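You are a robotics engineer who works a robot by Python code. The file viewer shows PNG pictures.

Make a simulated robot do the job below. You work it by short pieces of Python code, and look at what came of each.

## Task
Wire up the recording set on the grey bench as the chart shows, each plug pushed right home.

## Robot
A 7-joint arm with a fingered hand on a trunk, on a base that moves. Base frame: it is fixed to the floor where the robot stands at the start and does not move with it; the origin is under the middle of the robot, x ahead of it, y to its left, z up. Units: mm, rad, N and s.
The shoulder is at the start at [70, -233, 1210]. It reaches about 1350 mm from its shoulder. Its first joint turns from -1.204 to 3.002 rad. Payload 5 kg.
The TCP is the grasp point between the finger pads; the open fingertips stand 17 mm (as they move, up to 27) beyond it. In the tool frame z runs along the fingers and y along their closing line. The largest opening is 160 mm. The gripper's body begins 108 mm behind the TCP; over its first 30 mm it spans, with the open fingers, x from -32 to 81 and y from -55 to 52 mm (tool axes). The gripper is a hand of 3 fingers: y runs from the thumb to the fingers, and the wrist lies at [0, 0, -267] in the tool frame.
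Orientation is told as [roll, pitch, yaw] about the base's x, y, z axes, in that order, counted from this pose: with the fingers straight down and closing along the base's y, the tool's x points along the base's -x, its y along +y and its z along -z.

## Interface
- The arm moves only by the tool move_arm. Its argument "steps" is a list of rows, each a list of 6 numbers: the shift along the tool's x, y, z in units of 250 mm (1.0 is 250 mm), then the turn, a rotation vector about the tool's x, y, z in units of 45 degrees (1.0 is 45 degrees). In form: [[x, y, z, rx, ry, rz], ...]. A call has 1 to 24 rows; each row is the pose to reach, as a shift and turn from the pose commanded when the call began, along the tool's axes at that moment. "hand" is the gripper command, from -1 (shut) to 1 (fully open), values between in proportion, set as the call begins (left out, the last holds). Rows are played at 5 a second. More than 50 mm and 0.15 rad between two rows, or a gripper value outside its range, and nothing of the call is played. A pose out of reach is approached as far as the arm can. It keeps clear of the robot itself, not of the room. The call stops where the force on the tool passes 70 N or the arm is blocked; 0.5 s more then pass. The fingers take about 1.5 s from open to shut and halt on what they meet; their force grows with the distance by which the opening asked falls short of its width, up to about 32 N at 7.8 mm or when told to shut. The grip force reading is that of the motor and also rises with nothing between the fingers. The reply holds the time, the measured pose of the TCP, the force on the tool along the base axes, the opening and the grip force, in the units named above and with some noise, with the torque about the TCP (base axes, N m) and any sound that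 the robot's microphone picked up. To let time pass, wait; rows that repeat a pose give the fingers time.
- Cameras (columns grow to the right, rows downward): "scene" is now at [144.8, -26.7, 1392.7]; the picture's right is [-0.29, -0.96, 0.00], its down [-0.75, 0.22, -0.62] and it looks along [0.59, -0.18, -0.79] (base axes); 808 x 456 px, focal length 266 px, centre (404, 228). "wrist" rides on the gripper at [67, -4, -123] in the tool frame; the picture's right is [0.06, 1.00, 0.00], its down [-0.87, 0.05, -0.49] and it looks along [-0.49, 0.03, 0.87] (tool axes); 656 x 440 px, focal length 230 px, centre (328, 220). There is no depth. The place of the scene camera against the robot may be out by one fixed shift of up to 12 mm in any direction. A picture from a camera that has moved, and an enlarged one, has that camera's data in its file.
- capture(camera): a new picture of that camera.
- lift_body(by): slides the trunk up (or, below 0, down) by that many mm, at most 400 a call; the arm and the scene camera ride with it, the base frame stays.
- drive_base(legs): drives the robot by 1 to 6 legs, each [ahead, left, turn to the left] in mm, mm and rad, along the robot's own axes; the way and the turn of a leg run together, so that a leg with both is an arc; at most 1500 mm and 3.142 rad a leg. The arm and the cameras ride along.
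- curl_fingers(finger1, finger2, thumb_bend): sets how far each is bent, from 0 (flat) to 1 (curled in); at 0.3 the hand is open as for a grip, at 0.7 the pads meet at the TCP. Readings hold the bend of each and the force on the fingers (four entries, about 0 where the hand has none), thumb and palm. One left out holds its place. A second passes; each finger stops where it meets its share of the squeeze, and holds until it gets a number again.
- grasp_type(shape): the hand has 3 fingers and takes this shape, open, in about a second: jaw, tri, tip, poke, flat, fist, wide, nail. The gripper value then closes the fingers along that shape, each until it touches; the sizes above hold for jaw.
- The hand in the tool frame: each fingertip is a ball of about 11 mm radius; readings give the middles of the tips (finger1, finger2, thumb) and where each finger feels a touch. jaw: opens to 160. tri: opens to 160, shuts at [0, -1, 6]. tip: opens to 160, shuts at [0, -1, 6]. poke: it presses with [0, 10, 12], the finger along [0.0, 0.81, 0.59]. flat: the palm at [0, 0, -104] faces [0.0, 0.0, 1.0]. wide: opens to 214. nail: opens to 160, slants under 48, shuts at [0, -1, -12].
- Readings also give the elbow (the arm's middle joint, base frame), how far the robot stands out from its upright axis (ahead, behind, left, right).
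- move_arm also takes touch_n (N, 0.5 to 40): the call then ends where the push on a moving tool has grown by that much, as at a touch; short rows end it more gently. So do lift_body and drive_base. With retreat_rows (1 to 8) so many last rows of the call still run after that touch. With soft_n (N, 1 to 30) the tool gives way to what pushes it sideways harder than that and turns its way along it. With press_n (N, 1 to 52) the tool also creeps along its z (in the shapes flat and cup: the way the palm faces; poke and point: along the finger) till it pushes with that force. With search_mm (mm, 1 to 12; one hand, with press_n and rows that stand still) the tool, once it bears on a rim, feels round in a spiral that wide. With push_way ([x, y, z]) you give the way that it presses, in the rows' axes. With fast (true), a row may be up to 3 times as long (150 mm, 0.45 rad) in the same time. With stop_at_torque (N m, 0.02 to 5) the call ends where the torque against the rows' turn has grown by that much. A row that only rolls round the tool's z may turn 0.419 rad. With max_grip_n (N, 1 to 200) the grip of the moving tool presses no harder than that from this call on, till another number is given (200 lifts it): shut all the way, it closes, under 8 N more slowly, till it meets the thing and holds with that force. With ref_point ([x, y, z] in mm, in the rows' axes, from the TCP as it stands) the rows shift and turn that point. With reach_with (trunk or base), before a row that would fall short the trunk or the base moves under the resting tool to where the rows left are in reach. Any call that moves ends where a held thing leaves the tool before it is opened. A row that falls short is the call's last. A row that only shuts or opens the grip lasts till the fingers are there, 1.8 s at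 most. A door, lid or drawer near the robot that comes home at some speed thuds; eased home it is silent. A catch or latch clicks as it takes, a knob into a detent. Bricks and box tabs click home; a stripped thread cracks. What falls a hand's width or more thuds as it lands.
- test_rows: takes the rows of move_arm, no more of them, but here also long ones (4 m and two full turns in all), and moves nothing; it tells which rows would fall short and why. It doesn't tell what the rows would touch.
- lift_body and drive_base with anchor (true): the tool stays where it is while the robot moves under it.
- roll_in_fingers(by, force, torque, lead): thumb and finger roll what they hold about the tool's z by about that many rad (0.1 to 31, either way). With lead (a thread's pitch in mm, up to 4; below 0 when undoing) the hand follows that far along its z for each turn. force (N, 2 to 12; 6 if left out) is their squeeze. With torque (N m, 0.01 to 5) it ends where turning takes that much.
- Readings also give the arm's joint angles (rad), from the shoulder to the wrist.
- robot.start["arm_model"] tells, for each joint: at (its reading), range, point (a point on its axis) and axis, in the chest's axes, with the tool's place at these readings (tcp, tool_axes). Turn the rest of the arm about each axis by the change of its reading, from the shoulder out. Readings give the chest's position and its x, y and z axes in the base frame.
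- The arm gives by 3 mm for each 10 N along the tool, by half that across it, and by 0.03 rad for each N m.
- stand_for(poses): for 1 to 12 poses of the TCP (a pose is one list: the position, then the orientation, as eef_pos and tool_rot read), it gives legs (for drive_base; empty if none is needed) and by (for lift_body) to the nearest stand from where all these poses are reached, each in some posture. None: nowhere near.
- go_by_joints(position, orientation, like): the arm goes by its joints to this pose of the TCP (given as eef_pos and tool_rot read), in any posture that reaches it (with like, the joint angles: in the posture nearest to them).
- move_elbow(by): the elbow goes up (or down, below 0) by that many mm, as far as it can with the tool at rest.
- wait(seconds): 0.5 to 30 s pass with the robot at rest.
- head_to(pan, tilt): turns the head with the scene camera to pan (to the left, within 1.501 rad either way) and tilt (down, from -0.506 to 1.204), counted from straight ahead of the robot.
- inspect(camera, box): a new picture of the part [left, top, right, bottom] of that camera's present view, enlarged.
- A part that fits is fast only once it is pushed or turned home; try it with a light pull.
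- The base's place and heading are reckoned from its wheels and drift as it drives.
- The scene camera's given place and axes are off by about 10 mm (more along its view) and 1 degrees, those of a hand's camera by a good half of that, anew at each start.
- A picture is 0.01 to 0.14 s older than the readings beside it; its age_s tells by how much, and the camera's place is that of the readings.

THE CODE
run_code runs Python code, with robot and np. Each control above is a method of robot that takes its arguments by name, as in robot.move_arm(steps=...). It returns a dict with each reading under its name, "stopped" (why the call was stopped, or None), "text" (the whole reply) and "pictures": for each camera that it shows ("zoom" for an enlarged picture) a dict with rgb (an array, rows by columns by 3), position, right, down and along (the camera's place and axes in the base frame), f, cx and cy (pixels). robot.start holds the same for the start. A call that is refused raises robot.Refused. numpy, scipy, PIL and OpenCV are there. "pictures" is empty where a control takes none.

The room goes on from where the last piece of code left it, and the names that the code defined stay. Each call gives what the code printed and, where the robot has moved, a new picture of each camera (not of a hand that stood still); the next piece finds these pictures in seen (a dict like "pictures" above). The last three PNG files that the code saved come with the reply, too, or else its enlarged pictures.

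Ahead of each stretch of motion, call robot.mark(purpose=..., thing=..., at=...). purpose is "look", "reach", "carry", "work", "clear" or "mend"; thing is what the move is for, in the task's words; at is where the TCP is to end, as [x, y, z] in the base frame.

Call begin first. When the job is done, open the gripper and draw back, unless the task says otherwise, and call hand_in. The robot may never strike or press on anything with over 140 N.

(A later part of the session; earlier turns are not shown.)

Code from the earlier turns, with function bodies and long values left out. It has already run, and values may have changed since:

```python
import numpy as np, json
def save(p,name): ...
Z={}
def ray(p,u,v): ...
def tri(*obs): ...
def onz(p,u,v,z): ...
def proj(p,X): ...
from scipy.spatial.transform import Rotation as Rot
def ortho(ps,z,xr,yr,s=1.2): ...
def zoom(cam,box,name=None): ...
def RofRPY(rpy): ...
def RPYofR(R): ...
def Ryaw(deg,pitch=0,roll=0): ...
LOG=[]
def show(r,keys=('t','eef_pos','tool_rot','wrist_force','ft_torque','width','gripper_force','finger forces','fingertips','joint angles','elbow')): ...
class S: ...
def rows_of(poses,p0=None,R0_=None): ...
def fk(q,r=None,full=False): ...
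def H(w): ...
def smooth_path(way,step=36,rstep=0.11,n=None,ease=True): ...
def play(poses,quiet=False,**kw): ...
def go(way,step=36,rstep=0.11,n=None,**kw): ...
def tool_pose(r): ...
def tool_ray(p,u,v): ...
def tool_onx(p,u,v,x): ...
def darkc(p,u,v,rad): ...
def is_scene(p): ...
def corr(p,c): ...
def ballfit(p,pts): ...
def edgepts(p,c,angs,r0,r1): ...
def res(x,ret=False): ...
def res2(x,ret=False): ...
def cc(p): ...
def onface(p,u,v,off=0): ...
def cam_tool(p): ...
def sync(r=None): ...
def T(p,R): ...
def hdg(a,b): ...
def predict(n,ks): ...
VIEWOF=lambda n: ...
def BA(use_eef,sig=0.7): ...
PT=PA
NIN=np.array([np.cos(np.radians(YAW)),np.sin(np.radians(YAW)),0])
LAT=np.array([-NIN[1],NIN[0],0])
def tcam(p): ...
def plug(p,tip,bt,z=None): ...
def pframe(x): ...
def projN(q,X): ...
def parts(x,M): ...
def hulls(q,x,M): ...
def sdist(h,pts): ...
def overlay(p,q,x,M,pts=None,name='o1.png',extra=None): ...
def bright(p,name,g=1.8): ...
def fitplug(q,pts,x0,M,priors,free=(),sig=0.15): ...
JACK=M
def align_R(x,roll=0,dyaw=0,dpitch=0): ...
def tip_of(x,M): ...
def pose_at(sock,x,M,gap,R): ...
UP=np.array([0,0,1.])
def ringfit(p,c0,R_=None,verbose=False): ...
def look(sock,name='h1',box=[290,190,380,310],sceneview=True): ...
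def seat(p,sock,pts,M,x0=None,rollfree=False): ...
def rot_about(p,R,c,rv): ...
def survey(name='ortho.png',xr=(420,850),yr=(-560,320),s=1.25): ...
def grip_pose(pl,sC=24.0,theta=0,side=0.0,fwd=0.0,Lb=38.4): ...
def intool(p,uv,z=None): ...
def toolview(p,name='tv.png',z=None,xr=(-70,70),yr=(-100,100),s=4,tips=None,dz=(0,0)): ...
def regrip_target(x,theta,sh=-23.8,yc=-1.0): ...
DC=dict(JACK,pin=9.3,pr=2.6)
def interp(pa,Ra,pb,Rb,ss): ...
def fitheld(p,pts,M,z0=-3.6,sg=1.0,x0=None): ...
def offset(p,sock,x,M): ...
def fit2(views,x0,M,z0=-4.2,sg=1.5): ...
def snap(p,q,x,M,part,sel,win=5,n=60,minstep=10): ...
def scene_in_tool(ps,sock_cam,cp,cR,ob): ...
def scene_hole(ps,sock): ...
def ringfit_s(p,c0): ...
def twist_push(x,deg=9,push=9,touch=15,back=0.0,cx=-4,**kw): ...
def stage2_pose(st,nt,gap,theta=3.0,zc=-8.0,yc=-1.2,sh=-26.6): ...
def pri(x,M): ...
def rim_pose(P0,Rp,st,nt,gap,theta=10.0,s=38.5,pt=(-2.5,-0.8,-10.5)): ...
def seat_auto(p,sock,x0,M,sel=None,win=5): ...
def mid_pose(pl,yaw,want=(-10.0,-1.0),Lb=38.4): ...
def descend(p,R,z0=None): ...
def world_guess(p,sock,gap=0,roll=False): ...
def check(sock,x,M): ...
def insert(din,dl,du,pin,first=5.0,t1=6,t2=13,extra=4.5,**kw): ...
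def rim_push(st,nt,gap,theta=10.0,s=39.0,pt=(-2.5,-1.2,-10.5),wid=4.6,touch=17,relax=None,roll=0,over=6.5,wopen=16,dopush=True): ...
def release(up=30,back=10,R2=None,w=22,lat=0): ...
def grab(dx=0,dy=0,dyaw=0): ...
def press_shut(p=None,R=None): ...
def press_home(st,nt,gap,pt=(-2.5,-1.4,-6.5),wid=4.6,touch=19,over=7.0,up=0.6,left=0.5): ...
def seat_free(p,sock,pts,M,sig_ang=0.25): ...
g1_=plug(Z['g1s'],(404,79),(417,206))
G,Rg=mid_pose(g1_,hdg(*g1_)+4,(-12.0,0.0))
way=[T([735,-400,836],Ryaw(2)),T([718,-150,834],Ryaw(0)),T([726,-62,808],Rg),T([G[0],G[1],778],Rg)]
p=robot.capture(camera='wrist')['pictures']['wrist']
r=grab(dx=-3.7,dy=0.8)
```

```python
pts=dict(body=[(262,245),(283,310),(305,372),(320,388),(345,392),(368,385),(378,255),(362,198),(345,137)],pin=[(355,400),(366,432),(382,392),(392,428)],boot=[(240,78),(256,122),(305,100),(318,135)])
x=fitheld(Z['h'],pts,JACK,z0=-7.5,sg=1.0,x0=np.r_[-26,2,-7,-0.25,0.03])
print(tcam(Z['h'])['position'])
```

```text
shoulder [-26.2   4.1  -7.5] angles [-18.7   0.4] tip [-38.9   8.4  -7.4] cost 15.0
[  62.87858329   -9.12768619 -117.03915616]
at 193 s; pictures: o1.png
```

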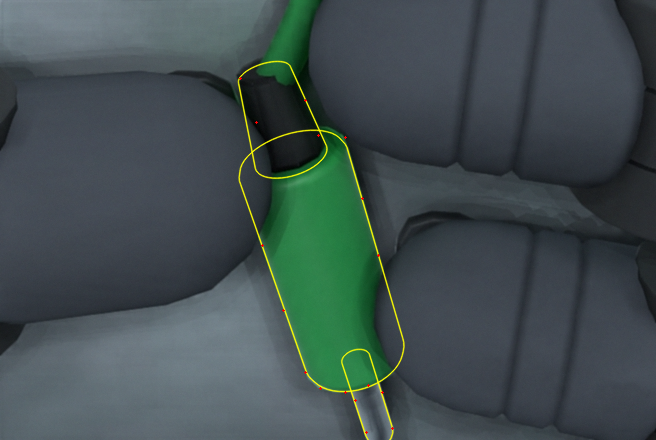

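```python
P0=S.p.copy();R0=S.R.copy()
xg=np.r_[-27,1,-3.8,np.radians(-5),0.03]
Rg=align_R(xg,roll=-5);pg,_=pose_at(PT['hubB'],xg,JACK,13,Rg);pg,Rg=T(pg,Rg);print(pg,np.degrees(RPYofR(Rg)))
robot.mark(purpose='carry',thing=S.thing,at=[float(v) for v in pg])
rows=[(P0+UP*4,R0),(P0+UP*11,R0),(P0+UP*19+np.array([0,-2,0]),R0)]
pa=rows[-1][0]
for s,zz in ((.15,.36),(.42,.7),(.72,.93),(.92,1),(1,1)):
    p_,R_=interp(pa,R0,pg,Rg,(s,))[0];p_[2]=pa[2]+(pg[2]-pa[2])*zz;rows.append((p_,R_))
r=play(rows,hand=-1,max_grip_n=14)
print(sync())
zoom('wrist',[305,190,365,275],'h');bright(Z['h'],'h.png',1.5);look('hubB',sceneview=False)
```

```text
[ 740.13542394 -114.74207967  798.42342039] [-5.19207945 -2.33814348 -0.09690613]
stopped: None
t=195.0; eef_pos=[738.0, -112.6, 799.0]; tool_rot=[-0.088, -0.038, -0.034]; wrist_force=[-0.2, 0.0, -0.6]; ft_torque=[0.01, -0.02, 0.03]; width=2.4; gripper_force=6.4; finger forces=[0.1, 3.4, 0.0, 0.0, 6.1, 0.1]; fingertips=[[14.6, 5.4, -10.3], [-15.2, 13.2, -11.3], [-0.1, -17.1, -12.6]]; joint angles=[1.805, 0.452, -2.023, 1.841, -1.265, 0.052, 1.391]; elbow=[576.5, -447.0, 1316.8]
cmd [ 740.1 -114.7  798.4] [-5.19 -2.34 -0.1 ] meas-cmd [-2.1  2.1  0.6] [ 0.15  0.16 -1.85]
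EXTRA ['touch: [-, [-20.0, 7.0, -4.2], [-1.5, -9.6, -7.0]]', "joints allow a turn about the tool's z of: [1.571, -4.538]"]
(array([ 738.8, -112.9,  798.9]), array([-5.45, -2.31, -0.37]))
at 195 s; pictures: scene, wrist, h.png, h1.png
```

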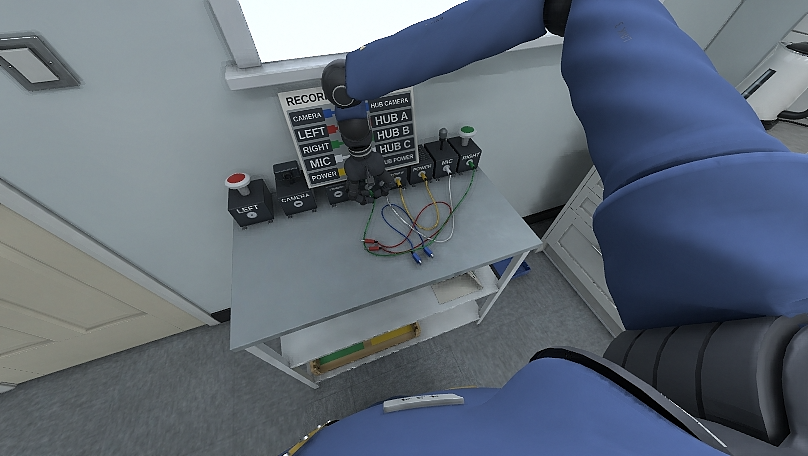

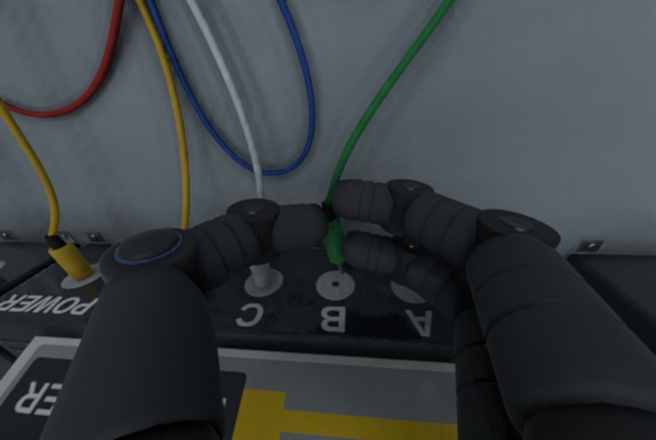

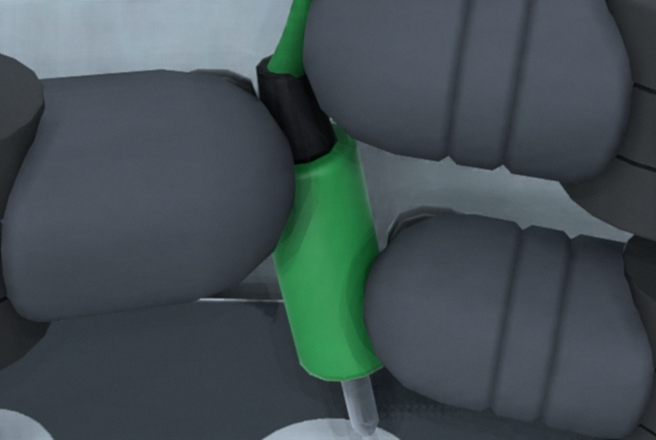

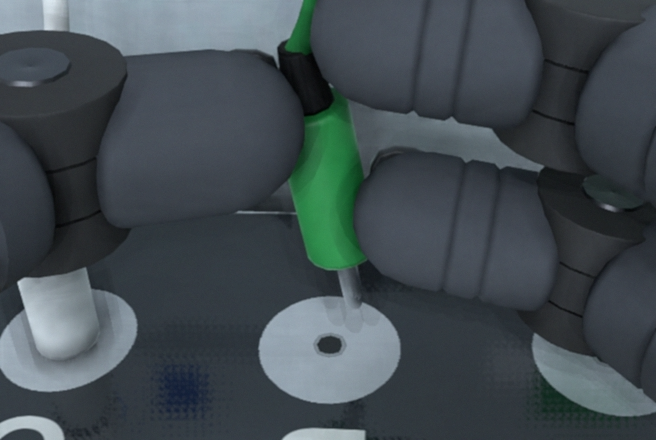

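```python
pts=dict(body=[(276,255),(288,310),(301,364),(315,377),(340,381),(362,377),(378,238),(368,190),(357,145)],pin=[(343,385),(352,422),(368,380),(377,420),(367,436)],boot=[(259,70),(264,100),(313,85),(330,125)])
x=fitheld(Z['h'],pts,JACK,z0=-4.5,sg=1.0,x0=np.r_[-26,3,-4,-0.2,0.03])
sk,d=offset(Z['h1'],PT['hubB'],x,JACK) if False else offset(Z['h1'],'hubB',x,JACK)
```

```text
shoulder [-28.1   3.6  -3.8] angles [-14.8   0.2] tip [-41.    7.   -3.7] cost 10.4
ring pts 85 inliers 85 rms 0.042
socket - tip: in, left, up [10.83 -5.01 -0.51] plug axis left, up (deg) [9.1 0.7]
at 195 s; pictures: o1.png
```

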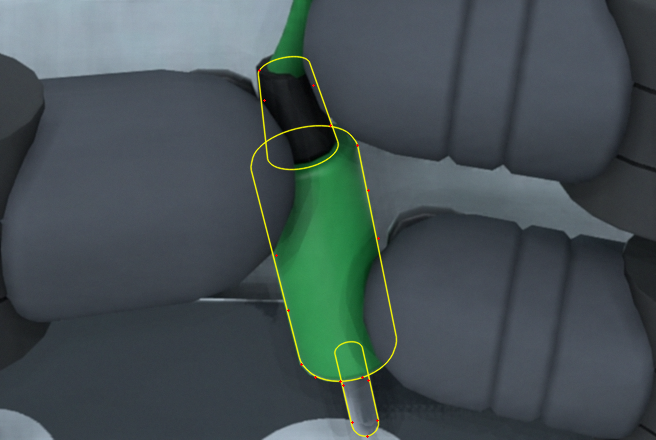

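```python
Rg=align_R(x,roll=-5,dyaw=4.5,dpitch=0);pg,_=pose_at(sk,x,JACK,3.0,Rg);pg,Rg=T(pg,Rg);print(pg,np.degrees(RPYofR(Rg)))
robot.mark(purpose='carry',thing=S.thing,at=[float(v) for v in pg])
r=play(interp(S.p,S.R,pg,Rg,(.4,.8,1)))
zoom('wrist',[305,190,365,275],'h');sk2,d,qs=check('hubB',x,JACK)
```

```text
[ 747.85672964 -115.87371082  798.44619979] [-4.79417276 -1.51480435 -4.76916691]
stopped: None
t=196.1; eef_pos=[746.1, -115.6, 799.6]; tool_rot=[-0.086, -0.028, -0.112]; wrist_force=[-0.8, -0.2, -1.1]; ft_torque=[-0.03, -0.03, -0.01]; width=2.4; gripper_force=6.6; finger forces=[0.0, 3.5, 0.0, 0.0, 6.1, 0.0]; fingertips=[[14.6, 5.4, -10.3], [-15.2, 13.2, -11.3], [-0.1, -17.1, -12.6]]; joint angles=[1.841, 0.433, -2.079, 1.817, -1.218, 0.105, 1.457]; elbow=[579.6, -437.1, 1332.4]
cmd [ 747.9 -115.9  798.4] [-4.79 -1.51 -4.77] meas-cmd [-1.8  0.3  1.2] [-0.14 -0.08 -1.65]
EXTRA ['touch: [-, [-19.4, 6.3, -5.1], [-2.1, -8.6, -6.5]]', "joints allow a turn about the tool's z of: [1.571, -4.538]"]
ring pts 71 inliers 71 rms 0.04
socket - tip: in, left, up [2.6  0.38 0.31] plug axis left, up (deg) [4.6 0.2]
at 197 s; pictures: scene, wrist, h1s.png, o1.png, o2.png
```

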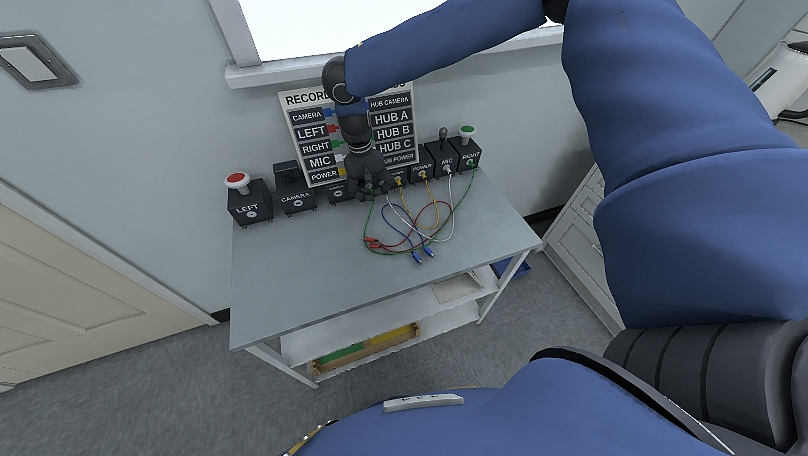

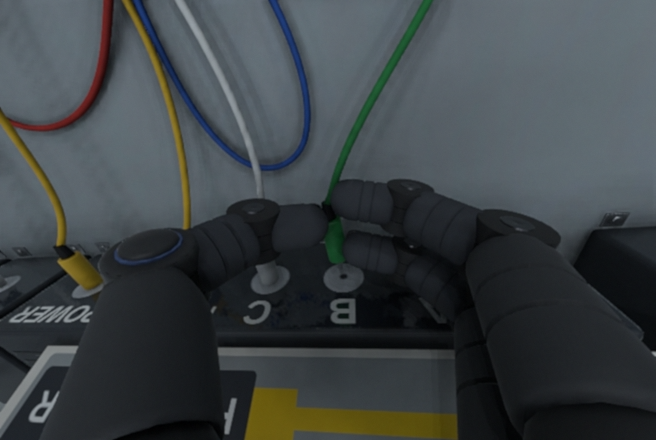

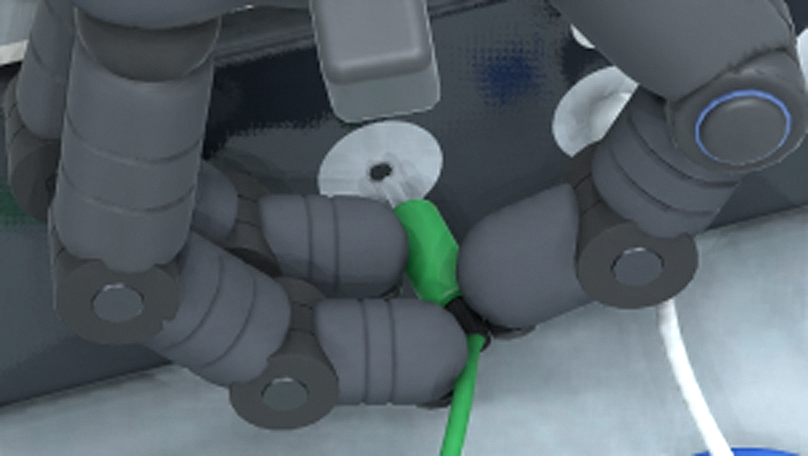

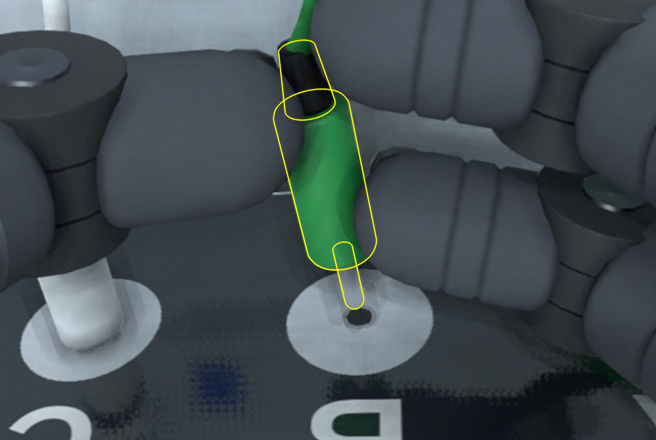

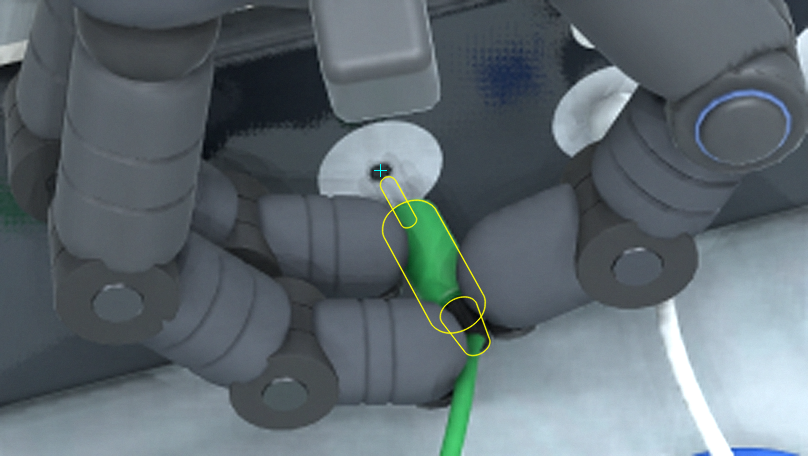

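```python
P0=S.p+LAT*0.4+UP*0.3;Rp=S.R.copy()
robot.mark(purpose='work',thing=S.thing,at=[float(v) for v in P0+NIN*16])
r=play([(P0+NIN*s,Rp) for s in (1.2,2.5,3.8,5.1,6.4)],touch_n=4)
if not r['stopped']:
    gc=np.array([-10,-1.1,-3.7]);G0=S.p+Rp@gc;rows=[]
    for k in (.2,.4,.6,.8,1.0):
        Rk=Rot.from_rotvec(UP*np.radians(9*k)).as_matrix()@Rp
        G=G0+NIN*4.0*k+LAT*2.5*k
        rows.append((G-Rk@gc,Rk))
    r=play(rows,touch_n=6)
zoom('wrist',[305,190,365,275],'h');bright(Z['h'],'h.png',1.5);look('hubB')
```

```text
stopped: None
t=198.8; eef_pos=[752.8, -113.8, 799.5]; tool_rot=[-0.085, -0.026, -0.115]; wrist_force=[-0.2, 0.0, -1.7]; ft_torque=[0.0, 0.03, 0.0]; width=2.0; gripper_force=6.2; finger forces=[0.0, 3.8, 0.1, 0.0, 6.3, 0.1]; fingertips=[[14.6, 5.4, -10.3], [-15.2, 13.2, -11.3], [-0.1, -17.1, -12.6]]; joint angles=[1.84, 0.429, -2.077, 1.798, -1.22, 0.11, 1.443]; elbow=[581.1, -438.6, 1331.5]
cmd [ 754.2 -115.1  798.7] [-4.79 -1.51 -4.77] meas-cmd [-1.4  1.3  0.8] [-0.07  0.03 -1.82]
EXTRA ['touch: [-, [-20.5, 7.1, -3.7], [-2.1, -8.8, -6.2]]', "joints allow a turn about the tool's z of: [1.571, -4.538]"]
stopped: None
t=200.3; eef_pos=[755.4, -112.7, 798.3]; tool_rot=[-0.086, -0.024, 0.042]; wrist_force=[-2.7, -2.1, -0.3]; ft_torque=[0.05, 0.0, -0.05]; width=0.1; gripper_force=13.9; finger forces=[0.9, 4.8, 0.0, 0.0, 15.3, 0.0]; fingertips=[[14.6, 5.4, -10.3], [-14.9, 10.4, -10.7], [0.5, -16.5, -13.4]]; joint angles=[1.852, 0.422, -2.096, 1.799, -1.197, 0.106, 1.295]; elbow=[579.7, -435.3, 1340.2]
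cmd [ 757.9 -113.9  798.7] [-4.79 -1.51  4.23] meas-cmd [-2.5  1.2 -0.4] [-0.14  0.13 -1.83]
EXTRA ['touch: [[10.7, -1.7, -6.1], [-20.1, 3.8, -3.5], [-0.5, -8.7, -6.9]]', "joints allow a turn about the tool's z of: [1.745, -4.363]"]
at 200 s; pictures: scene, wrist, h.png, h1.png, h1s.png
```

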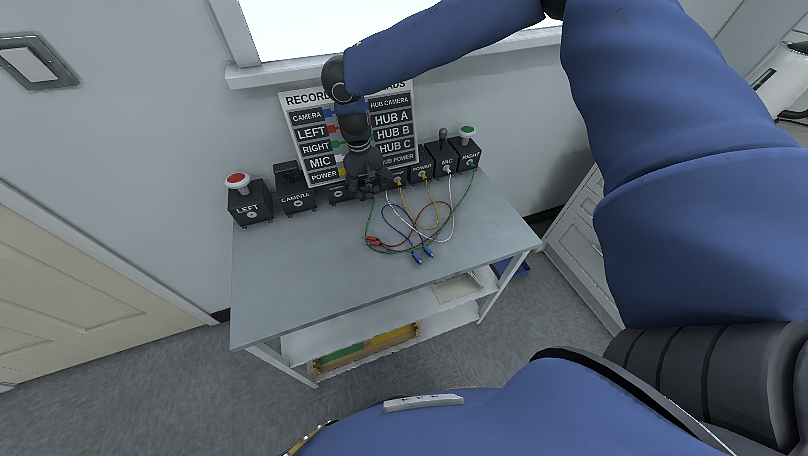

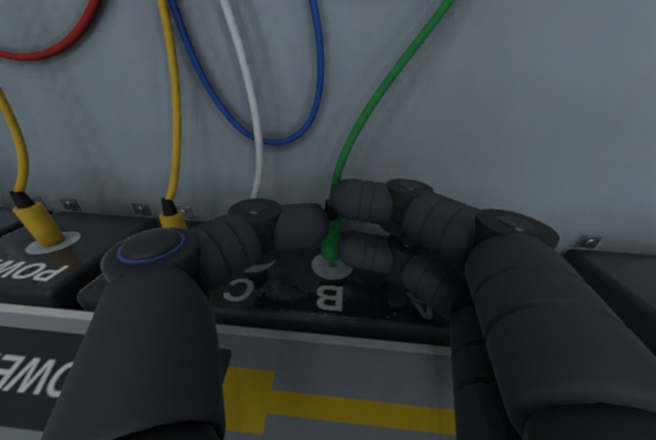

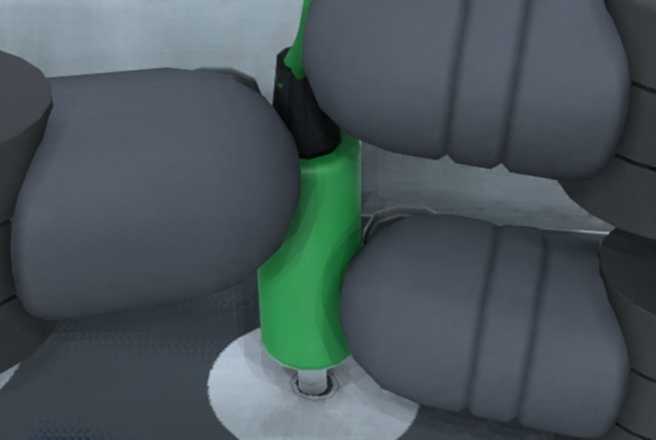

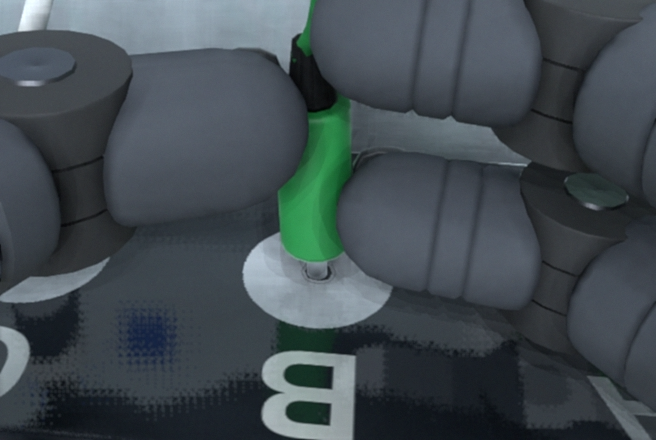

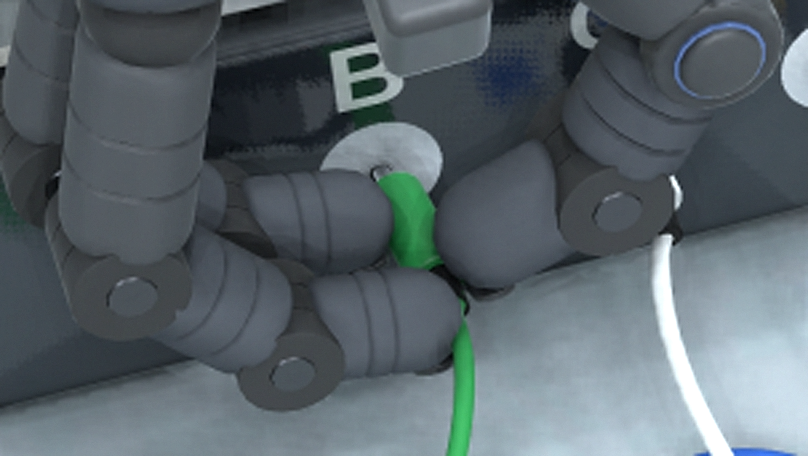

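```python
x1,st,nt=seat_auto(Z['h1'],'hubB',world_guess(Z['h1'],'hubB',gap=5),JACK,win=8)
print(st)
```

```text
ring pts 57 inliers 57 rms 0.038
shoulder [-30.7  -1.1  -2.9] angles [-1.3 -1.4] axis [-1.2  1.4] GAP 3.73 n 15 cost 11.2
[-34.42235618  -0.1617292   -2.94755723]
at 200 s; pictures: o1.png
```

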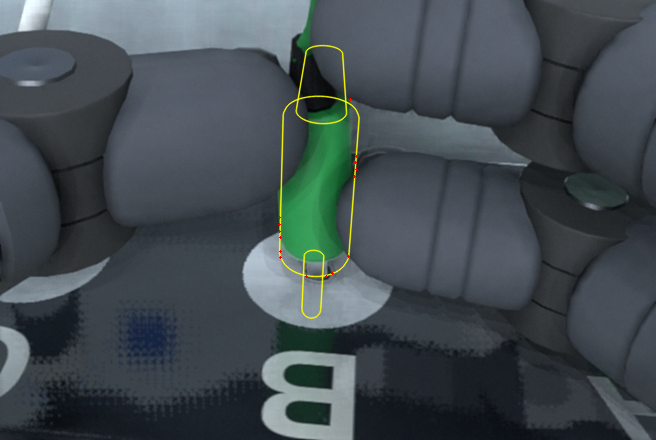

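```python
pts=dict(body=[(258,275),(260,320),(263,345),(280,362),(310,370),(338,366),(361,235),(361,190),(360,150)],pin=[(299,378),(327,378)],boot=[(277,60),(274,95),(328,118),(338,135)])
q=tcam(Z['h'])
def pri(x,M):
    c,u,n,w=pframe(x);t=((st-c)@nt)/(u@nt);return list((c+u*t-st)/0.3)+[(x[4]-np.arcsin(nt[2]))/.05]
x1,_,c=fitplug(q,pts,np.r_[-27,0,-3.5,-.05,0.02],JACK,pri);overlay(Z['h'],q,x1,JACK,pts)
print(x1[:3].round(1),np.degrees(x1[3:]).round(1),'gap',(st-x1[:3])@nt,c)
```

```text
[-27.2  -0.9  -3.1] [-5.2  2.3] gap 7.207059561475246 11.99659487753436
at 200 s; pictures: o1.png
```

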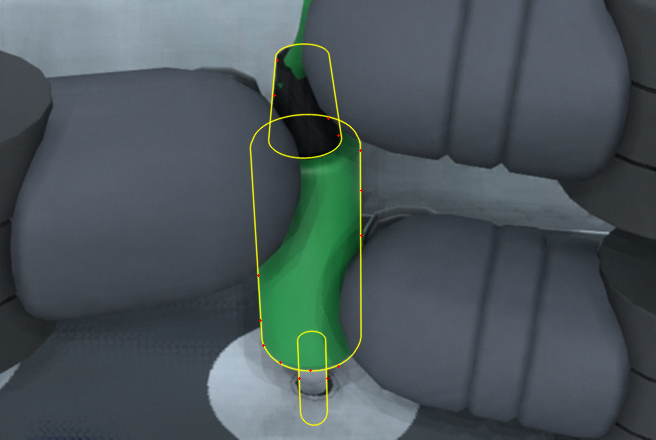

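```python
Rp=S.R.copy();gc=np.array([-10,-2.0,-3.7]);G0=S.p+Rp@gc;rows=[]
robot.mark(purpose='work',thing=S.thing,at=[float(v) for v in S.p+NIN*7.2+LAT*2])
for k in (.35,.7,1.0):
    Rk=Rot.from_rotvec(UP*np.radians(3*k)).as_matrix()@Rp
    rows.append((G0+NIN*1.8*k+LAT*2.0*k-Rk@gc,Rk))
r=play(rows,touch_n=6)
zoom('wrist',[305,190,365,275],'h');bright(Z['h'],'h.png',1.5);look('hubB',sceneview=False)
def sockin(p,sock):
    sk=ringfit(p,PT[sock],verbose=True);cp,cR=cam_tool(p);return cR.T@(sk-cp),cR.T@NIN
st,nt=sockin(Z['h1'],'hubB');print(st,np.degrees([np.arctan2(-nt[1],-nt[0]),np.arcsin(nt[2])]))
```

```text
stopped: None
t=201.2; eef_pos=[758.0, -113.0, 798.3]; tool_rot=[-0.086, -0.02, 0.091]; wrist_force=[-3.8, -3.6, 0.0]; ft_torque=[-0.03, -0.03, -0.08]; width=0.1; gripper_force=13.6; finger forces=[1.4, 4.4, 0.0, 0.0, 15.8, 0.1]; fingertips=[[14.7, 6.8, -10.2], [-15.7, 10.2, -11.5], [-0.3, -16.6, -12.1]]; joint angles=[1.852, 0.421, -2.1, 1.798, -1.192, 0.108, 1.244]; elbow=[579.6, -434.4, 1341.2]
cmd [ 759.5 -112.3  798.7] [-4.79 -1.51  7.23] meas-cmd [-1.5 -0.7 -0.4] [-0.17  0.35 -2.02]
EXTRA ['touch: [[11.3, -0.6, -6.2], [-20.3, 2.7, -3.7], [-0.7, -8.4, -5.9]]', "joints allow a turn about the tool's z of: [1.745, -4.363]"]
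ring pts 56 inliers 56 rms 0.042
[-33.26750628  -2.16893054  -3.77757232] [1.58925628 1.50707541]
at 201 s; pictures: scene, wrist, h.png, h1.png
```

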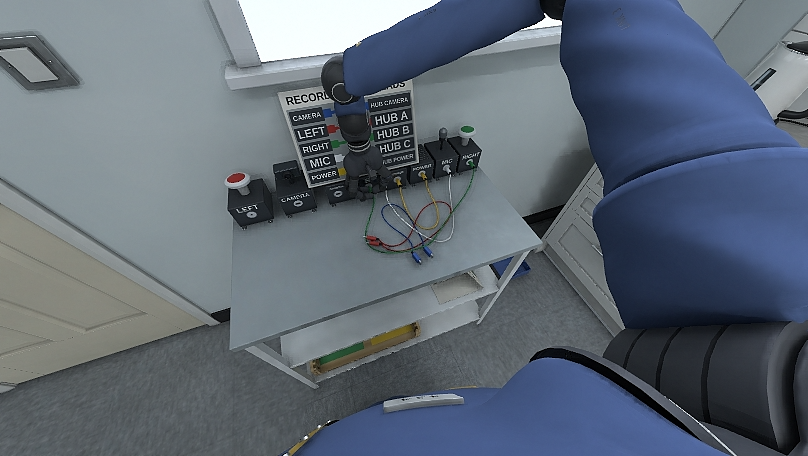

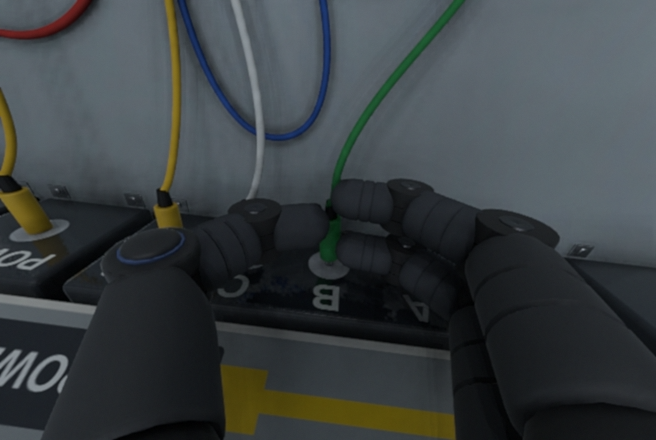

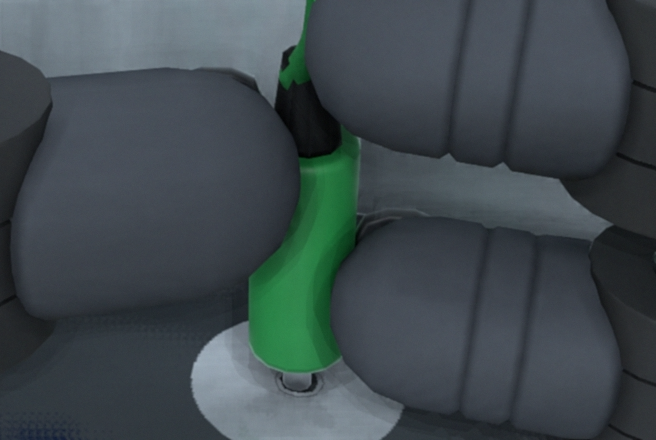

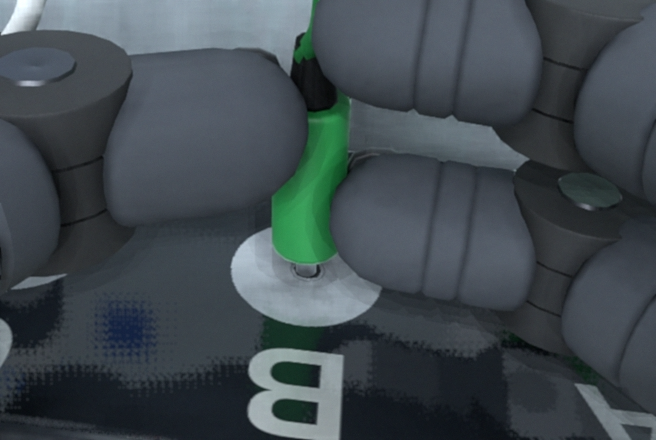

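```python
pts=dict(body=[(249,285),(249,320),(251,345),(268,364),(296,373),(322,368),(356,225),(358,190),(359,150)],pin=[(283,379),(311,379)],boot=[(281,60),(276,95),(331,115),(340,135)])
q=tcam(Z['h'])
x1,_,c=fitplug(q,pts,x1,JACK,pri);overlay(Z['h'],q,x1,JACK,pts)
print(x1[:3].round(1),np.degrees(x1[3:]).round(1),'gap',(st-x1[:3])@nt,c)
```

```text
[-26.9  -2.5  -3.9] [-2.1  2.4] gap 6.319760624937917 8.304796796043371
at 201 s; pictures: o1.png
```

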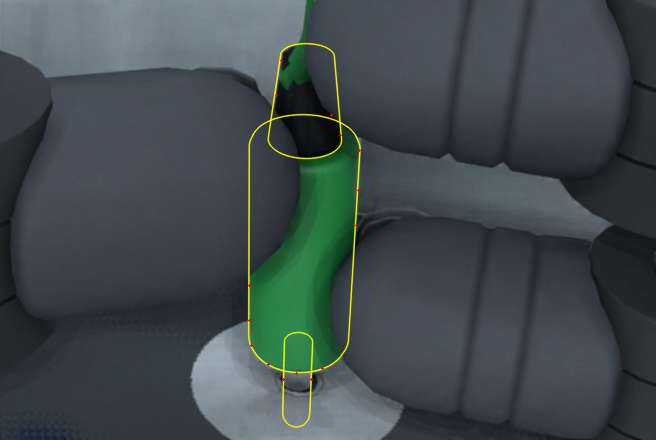

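```python
P0=S.p.copy();Rp=S.R.copy()
robot.mark(purpose='work',thing=S.thing,at=[float(v) for v in P0+NIN*7+LAT*2])
rows=[(P0+NIN*s+LAT*l,Rp) for s,l in [(0.5,1.0),(1.3,1.8),(2.4,2.0),(3.6,2.0),(4.8,1.9),(6.0,1.8),(7.2,1.7),(8.4,1.6),(9.6,1.5),(10.8,1.5)]]
r=play(rows,touch_n=12)
zoom('wrist',[305,190,365,275],'h');bright(Z['h'],'h.png',1.5);look('hubB')
```

```text
stopped: None
t=203.5; eef_pos=[765.3, -110.7, 798.1]; tool_rot=[-0.085, -0.02, 0.088]; wrist_force=[-14.2, -3.1, -0.9]; ft_torque=[-0.01, -0.08, -0.16]; width=0.1; gripper_force=14.0; finger forces=[4.2, 5.3, 0.1, 0.1, 17.4, 0.1]; fingertips=[[14.7, 6.8, -10.2], [-15.7, 10.2, -11.5], [-0.3, -16.6, -12.1]]; joint angles=[1.847, 0.412, -2.098, 1.772, -1.194, 0.115, 1.23]; elbow=[581.8, -429.4, 1337.6]
cmd [ 770.2 -110.1  798.7] [-4.79 -1.51  7.23] meas-cmd [-4.9 -0.6 -0.6] [-0.11  0.36 -2.19]
EXTRA ['touch: [[12.2, -1.1, -5.6], [-18.4, 2.5, -2.4], [-1.8, -10.2, -4.8]]', "joints allow a turn about the tool's z of: [1.745, -4.363]", 'heard: snap']
at 204 s; pictures: scene, wrist, h.png, h1.png, h1s.png
```

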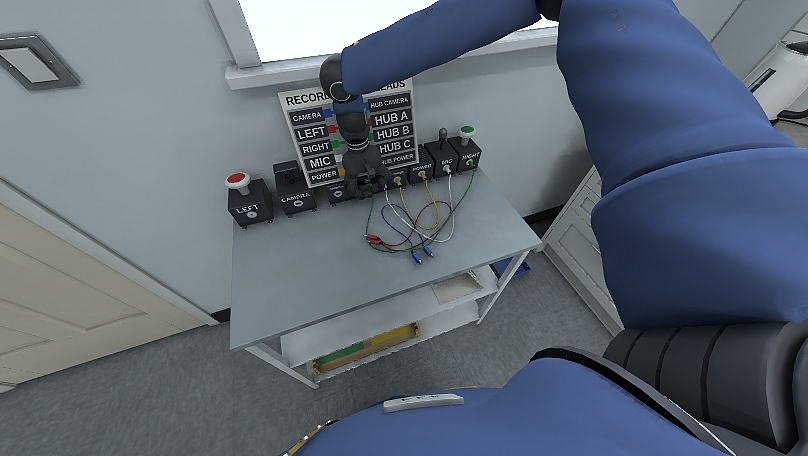

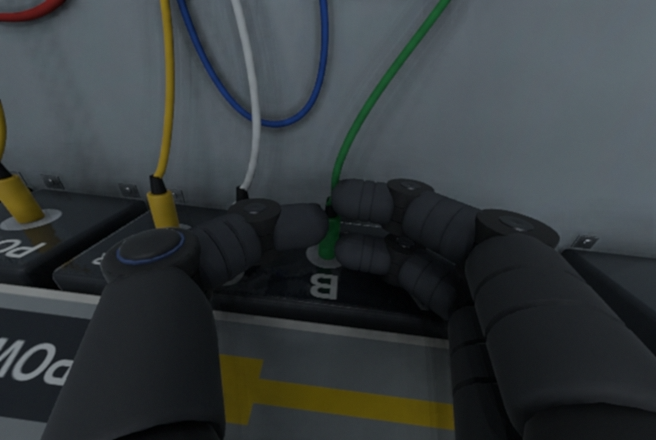

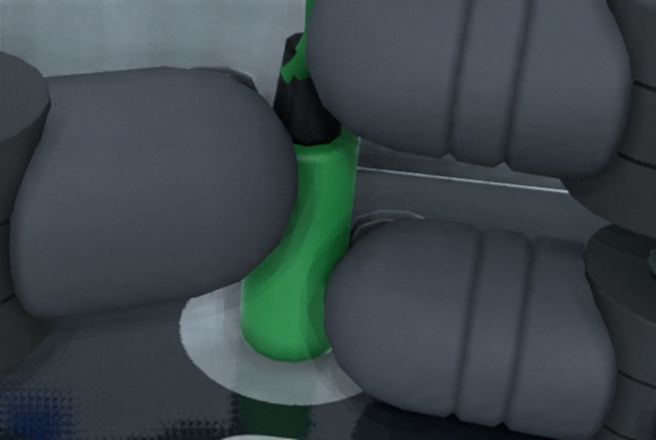

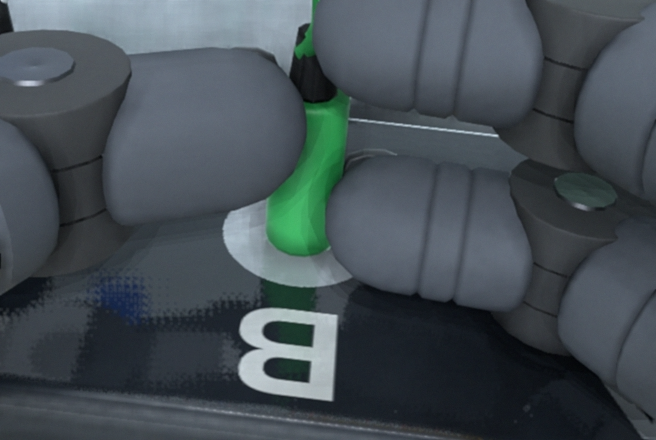

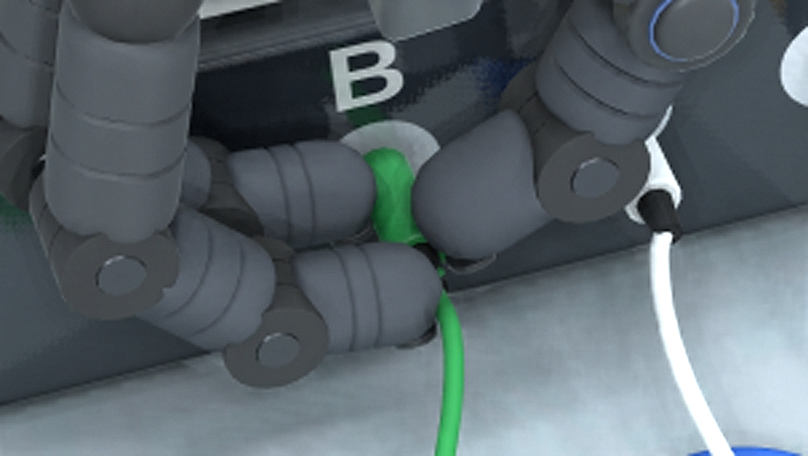

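```python
st,nt=sockin(Z['h1'],'hubB')
pts=dict(body=[(243,285),(240,318),(250,342),(270,356),(293,361),(318,356),(352,215),(355,180),(358,145)],boot=[(284,42),(277,85),(332,112),(341,128)])
q=tcam(Z['h']);x1,_,c=fitplug(q,pts,x1,JACK,pri);overlay(Z['h'],q,x1,JACK,pts)
print(x1[:3].round(1),np.degrees(x1[3:]).round(1),'gap',(st-x1[:3])@nt,c)
survey(xr=(440,800),yr=(-400,60),s=2.0)
zoom('scene',[355,220,445,272],'sv');bright(Z['sv'],'sv.png',1.2)
```

```text
ring pts 39 inliers 38 rms 0.039
[-25.7  -3.6  -3.3] [-0.1  2.4] gap -0.272866626949619 8.287663331457452
at 204 s; pictures: o1.png, ortho.png, sv.png
```

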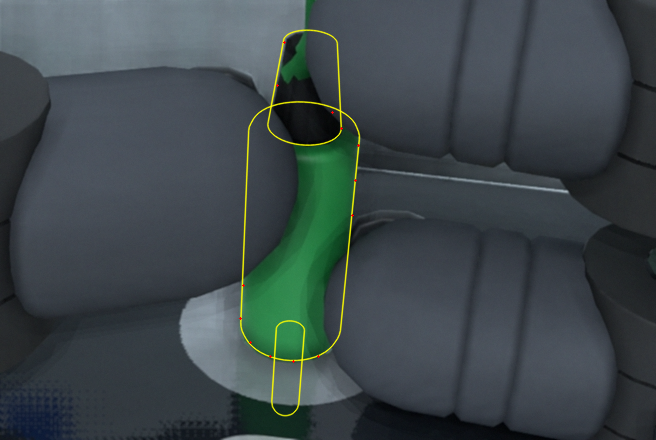

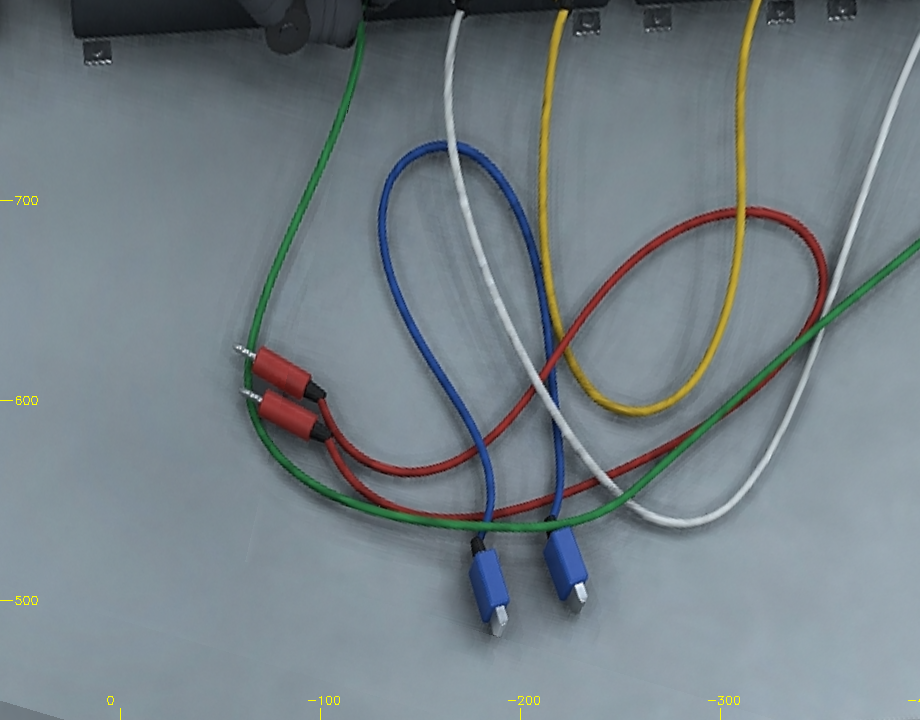

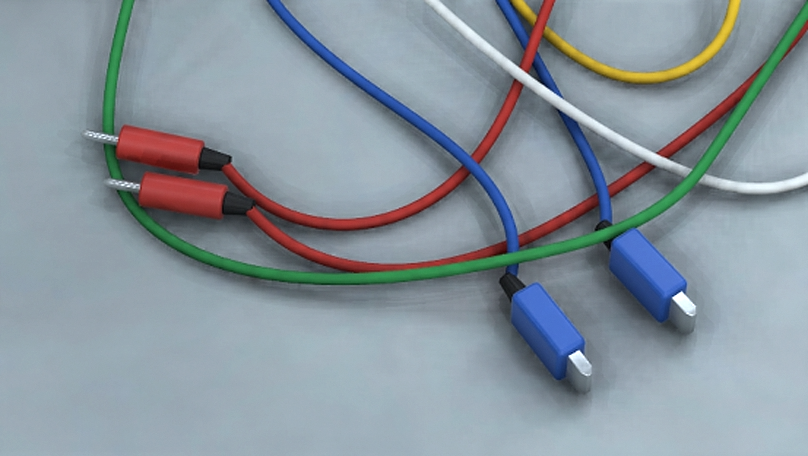

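```python
for r in LOG:
    if r['width']>14: print(r['t'],r['shape'] if 'shape' in r else '',r['width'],r['fingertips'],np.round(r['eef_pos']).tolist(),np.degrees(r['tool_rot']).round().tolist(),r.get('bend'))
print(list(Z.keys()))
zoom('scene',[360,229,388,251],'sr');bright(Z['sr'],'sr.png',1.2)
```

```text
0.9 nail 159.8 [[15.9, 90.4, 6.0], [-14.7, 90.8, 7.0], [0.2, -92.4, 5.4]] [608.0, 335.0, 1062.0] [0.0, 0.0, 0.0] [0.3, 0.3, 0.3]
4.6 nail 25.1 [[15.1, 22.7, -12.0], [-15.5, 23.3, -12.5], [-0.6, -23.7, -14.4]] [650.0, -61.0, 935.0] [0.0, 0.0, 0.0] [0.69, 0.69, 0.55]
5.5 jaw 152.3 [[15.1, 88.1, 7.6], [-14.8, 87.7, 6.7], [0.3, -90.5, 4.9]] [650.0, -61.0, 935.0] [0.0, 0.0, 0.0] [0.31, 0.31, 0.32]
8.3 jaw 24.4 [[14.9, 17.8, 4.9], [-14.8, 17.2, 5.1], [0.2, -20.3, 2.9]] [689.0, -387.0, 869.0] [0.0, 0.0, 4.0] [0.67, 0.67, 0.64]
9.9 jaw 32.6 [[14.8, 27.0, 5.8], [-14.9, 27.2, 5.9], [0.1, -28.2, 5.3]] [730.0, -429.0, 802.0] [-0.0, 0.0, 6.0] [0.62, 0.62, 0.62]
12.2 jaw 28.6 [[15.4, 23.2, 6.1], [-15.3, 24.0, 5.7], [-0.4, -26.2, 5.6]] [734.0, -429.0, 779.0] [-0.0, 0.0, 6.0] [0.63, 0.63, 0.63]
17.5 jaw 28.8 [[15.0, 24.6, 7.0], [-15.7, 25.2, 7.1], [0.0, -26.4, 5.4]] [731.0, -416.0, 813.0] [-0.0, 0.0, 6.0] [0.62, 0.63, 0.63]
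18.4 nail 160.1 [[15.1, 89.2, 7.0], [-14.9, 89.0, 6.9], [-0.1, -90.8, 6.1]] [731.0, -416.0, 812.0] [-0.0, 0.0, 6.0] [0.31, 0.31, 0.31]
20.3 nail 57.7 [[14.9, 35.7, -9.0], [-15.0, 36.0, -8.7], [0.5, -43.0, -1.8]] [734.0, -415.0, 796.0] [0.0, -0.0, 13.0] [0.6, 0.6, 0.45]
20.9 nail 51.7 [[14.8, 32.5, -10.2], [-15.6, 33.1, -10.4], [0.1, -34.3, -7.6]] [734.0, -415.0, 796.0] [0.0, -0.0, 13.0] [0.63, 0.62, 0.5]
23.4 nail 50.4 [[15.2, 36.5, -8.7], [-15.1, 36.8, -9.1], [0.0, -36.9, -11.1]] [729.0, -413.0, 765.0] [0.0, 1.0, 15.0] [0.61, 0.61, 0.47]
24.9 nail 21.8 [[14.7, 20.3, -12.4], [-14.8, 21.0, -11.8], [-0.1, -24.1, -12.8]] [727.0, -409.0, 761.0] [0.0, -0.0, 15.0] [0.7, 0.7, 0.55]
26.7 nail 23.3 [[15.2, 22.6, -11.9], [-14.7, 22.0, -12.2], [-0.1, -23.3, -13.5]] [732.0, -408.0, 759.0] [-0.0, -0.0, 15.0] [0.7, 0.7, 0.54]
47.2 nail 18.4 [[14.9, 19.0, -11.8], [-14.3, 19.9, -10.9], [0.7, -21.5, -13.3]] [762.0, -162.0, 792.0] [0.0, -4.0, 6.0] [0.71, 0.71, 0.56]
54.8 nail 23.0 [[14.8, 22.4, -11.2], [-15.3, 22.2, -12.1], [-0.1, -23.1, -13.2]] [759.0, -163.0, 818.0] [0.0, -4.0, 7.0] [0.7, 0.7, 0.55]
57.1 nail 49.7 [[14.9, 35.8, -9.6], [-14.8, 34.5, -10.1], [-0.3, -37.1, -11.4]] [647.0, -345.0, 794.0] [-0.0, 1.0, 23.0] [0.61, 0.61, 0.46]
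59.2 nail 49.7 [[14.9, 35.8, -9.6], [-14.8, 34.5, -10.1], [-0.3, -37.1, -11.4]] [646.0, -349.0, 764.0] [0.0, 1.0, -5.0] [0.61, 0.61, 0.46]
60.7 nail 21.0 [[14.8, 21.5, -11.8], [-14.7, 21.5, -12.9], [0.5, -21.8, -14.2]] [649.0, -340.0, 760.0] [0.0, 1.0, -5.0] [0.7, 0.7, 0.55]
61.8 nail 22.8 [[15.1, 22.1, -11.6], [-15.1, 22.0, -11.6], [0.2, -24.1, -13.2]] [636.0, -340.0, 760.0] [0.0, 0.0, 4.0] [0.7, 0.7, 0.55]
93.2 nail 17.4 [[14.8, 19.9, -11.9], [-15.2, 19.6, -12.2], [-0.1, -20.5, -12.4]] [766.0, -210.0, 796.0] [8.0, -1.0, 7.0] [0.71, 0.71, 0.56]
98.6 nail 16.2 [[15.1, 19.5, -10.5], [-15.1, 19.2, -11.9], [0.2, -20.4, -12.7]] [752.0, -212.0, 793.0] [8.0, -2.0, 13.0] [0.71, 0.71, 0.57]
104.8 nail 21.6 [[14.5, 21.4, -12.0], [-14.5, 22.3, -11.2], [-0.5, -23.4, -13.3]] [751.0, -212.0, 822.0] [3.0, -0.0, 10.0] [0.7, 0.7, 0.55]
107.2 nail 28.1 [[14.1, 24.5, -12.3], [-15.4, 25.8, -11.9], [-0.1, -26.7, -12.8]] [740.0, -469.0, 790.0] [0.0, 0.0, -18.0] [0.68, 0.68, 0.52]
109.8 nail 30.3 [[14.1, 24.5, -12.3], [-15.4, 25.8, -11.9], [-0.1, -26.7, -12.8]] [737.0, -470.0, 762.0] [0.0, -0.0, -19.0] [0.68, 0.68, 0.53]
121.3 nail 15.9 [[14.7, 18.4, -12.5], [-15.3, 19.3, -10.9], [0.0, -21.1, -13.3]] [759.0, -396.0, 794.0] [0.0, 2.0, 14.0] [0.71, 0.71, 0.56]
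127.3 nail 20.5 [[14.8, 20.3, -11.0], [-15.2, 20.8, -10.7], [0.2, -22.5, -12.7]] [757.0, -395.0, 827.0] [0.0, 0.0, 2.0] [0.7, 0.7, 0.55]
129.0 nail 24.3 [[14.5, 23.7, -10.5], [-14.2, 23.4, -12.5], [0.2, -23.7, -12.9]] [679.0, -403.0, 777.0] [-0.0, -0.0, -27.0] [0.69, 0.69, 0.54]
131.5 nail 24.5 [[15.0, 23.2, -12.1], [-14.2, 23.4, -12.5], [0.2, -23.7, -12.9]] [678.0, -402.0, 760.0] [-0.0, -0.0, -27.0] [0.69, 0.69, 0.54]
136.8 nail 17.5 [[15.1, 20.2, -12.4], [-14.7, 19.3, -11.8], [0.4, -19.4, -14.7]] [686.0, -407.0, 758.0] [-0.0, -0.0, -27.0] [0.71, 0.71, 0.57]
148.0 nail 24.0 [[15.0, 23.2, -11.9], [-15.1, 21.6, -11.8], [0.6, -23.4, -13.7]] [759.0, -302.0, 830.0] [0.0, -3.0, 0.0] [0.7, 0.7, 0.54]
150.7 nail 49.3 [[14.9, 34.9, -10.1], [-15.4, 35.0, -10.0], [-0.1, -36.6, -10.5]] [668.0, -73.0, 787.0] [-0.0, 0.0, -58.0] [0.61, 0.61, 0.47]
152.3 nail 49.3 [[14.9, 34.9, -10.1], [-15.4, 35.0, -10.0], [-0.1, -36.6, -10.5]] [672.0, -73.0, 766.0] [-0.0, 0.0, -58.0] [0.61, 0.61, 0.47]
153.8 nail 21.4 [[15.1, 21.8, -11.6], [-14.7, 21.7, -12.8], [-0.3, -24.4, -13.4]] [665.0, -77.0, 761.0] [-0.0, 0.0, -58.0] [0.7, 0.7, 0.55]
154.6 nail 24.1 [[15.1, 21.8, -11.6], [-14.7, 21.7, -12.8], [-0.3, -24.4, -13.4]] [666.0, -76.0, 758.0] [-0.0, 0.0, -58.0] [0.7, 0.7, 0.55]
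169.5 nail 16.7 [[14.9, 17.8, -11.6], [-15.3, 18.7, -12.2], [-0.2, -19.9, -13.2]] [762.0, -490.0, 798.0] [0.0, 0.0, 14.0] [0.71, 0.71, 0.57]
177.2 nail 19.6 [[15.3, 20.5, -12.8], [-14.6, 19.6, -11.3], [-0.5, -21.7, -12.6]] [780.0, -488.0, 795.0] [0.0, 1.0, 8.0] [0.71, 0.71, 0.56]
184.9 nail 24.4 [[14.7, 23.2, -12.1], [-15.3, 22.9, -11.8], [0.1, -24.5, -13.4]] [768.0, -489.0, 829.0] [0.0, 0.0, 3.0] [0.69, 0.69, 0.55]
188.3 nail 24.4 [[14.7, 23.2, -12.1], [-15.3, 22.9, -11.8], [0.1, -24.5, -13.4]] [727.0, -48.0, 779.0] [-0.0, 0.0, -2.0] [0.69, 0.69, 0.55]
191.1 nail 24.8 [[14.7, 23.2, -12.1], [-15.1, 22.0, -12.5], [0.1, -24.5, -13.4]] [732.0, -46.0, 759.0] [0.0, 0.0, -2.0] [0.69, 0.7, 0.55]
['chart', 'left', 'mid', 'right', 'leads', 'leads2', 'w1', 'w2', 'w3', 'hand', 'hand2', 'hand3', 'gl', 'x1', 'b1', 'b2', 'b3', 't1', 't2', 't3', 't4', 't5', 'v1a', 'v1b', 'v1c', 'v1d', 'v1e', 'v1f', 'sill', 'sill2', 'sR', 'v2a', 'v2b', 'v2c', 'g1', 'g1s', 'v3a', 'v3b', 'g2', 'h1', 'h2', 'h3', 'h1s', 'w', 'h', 'sv']
at 204 s; pictures: sr.png
```

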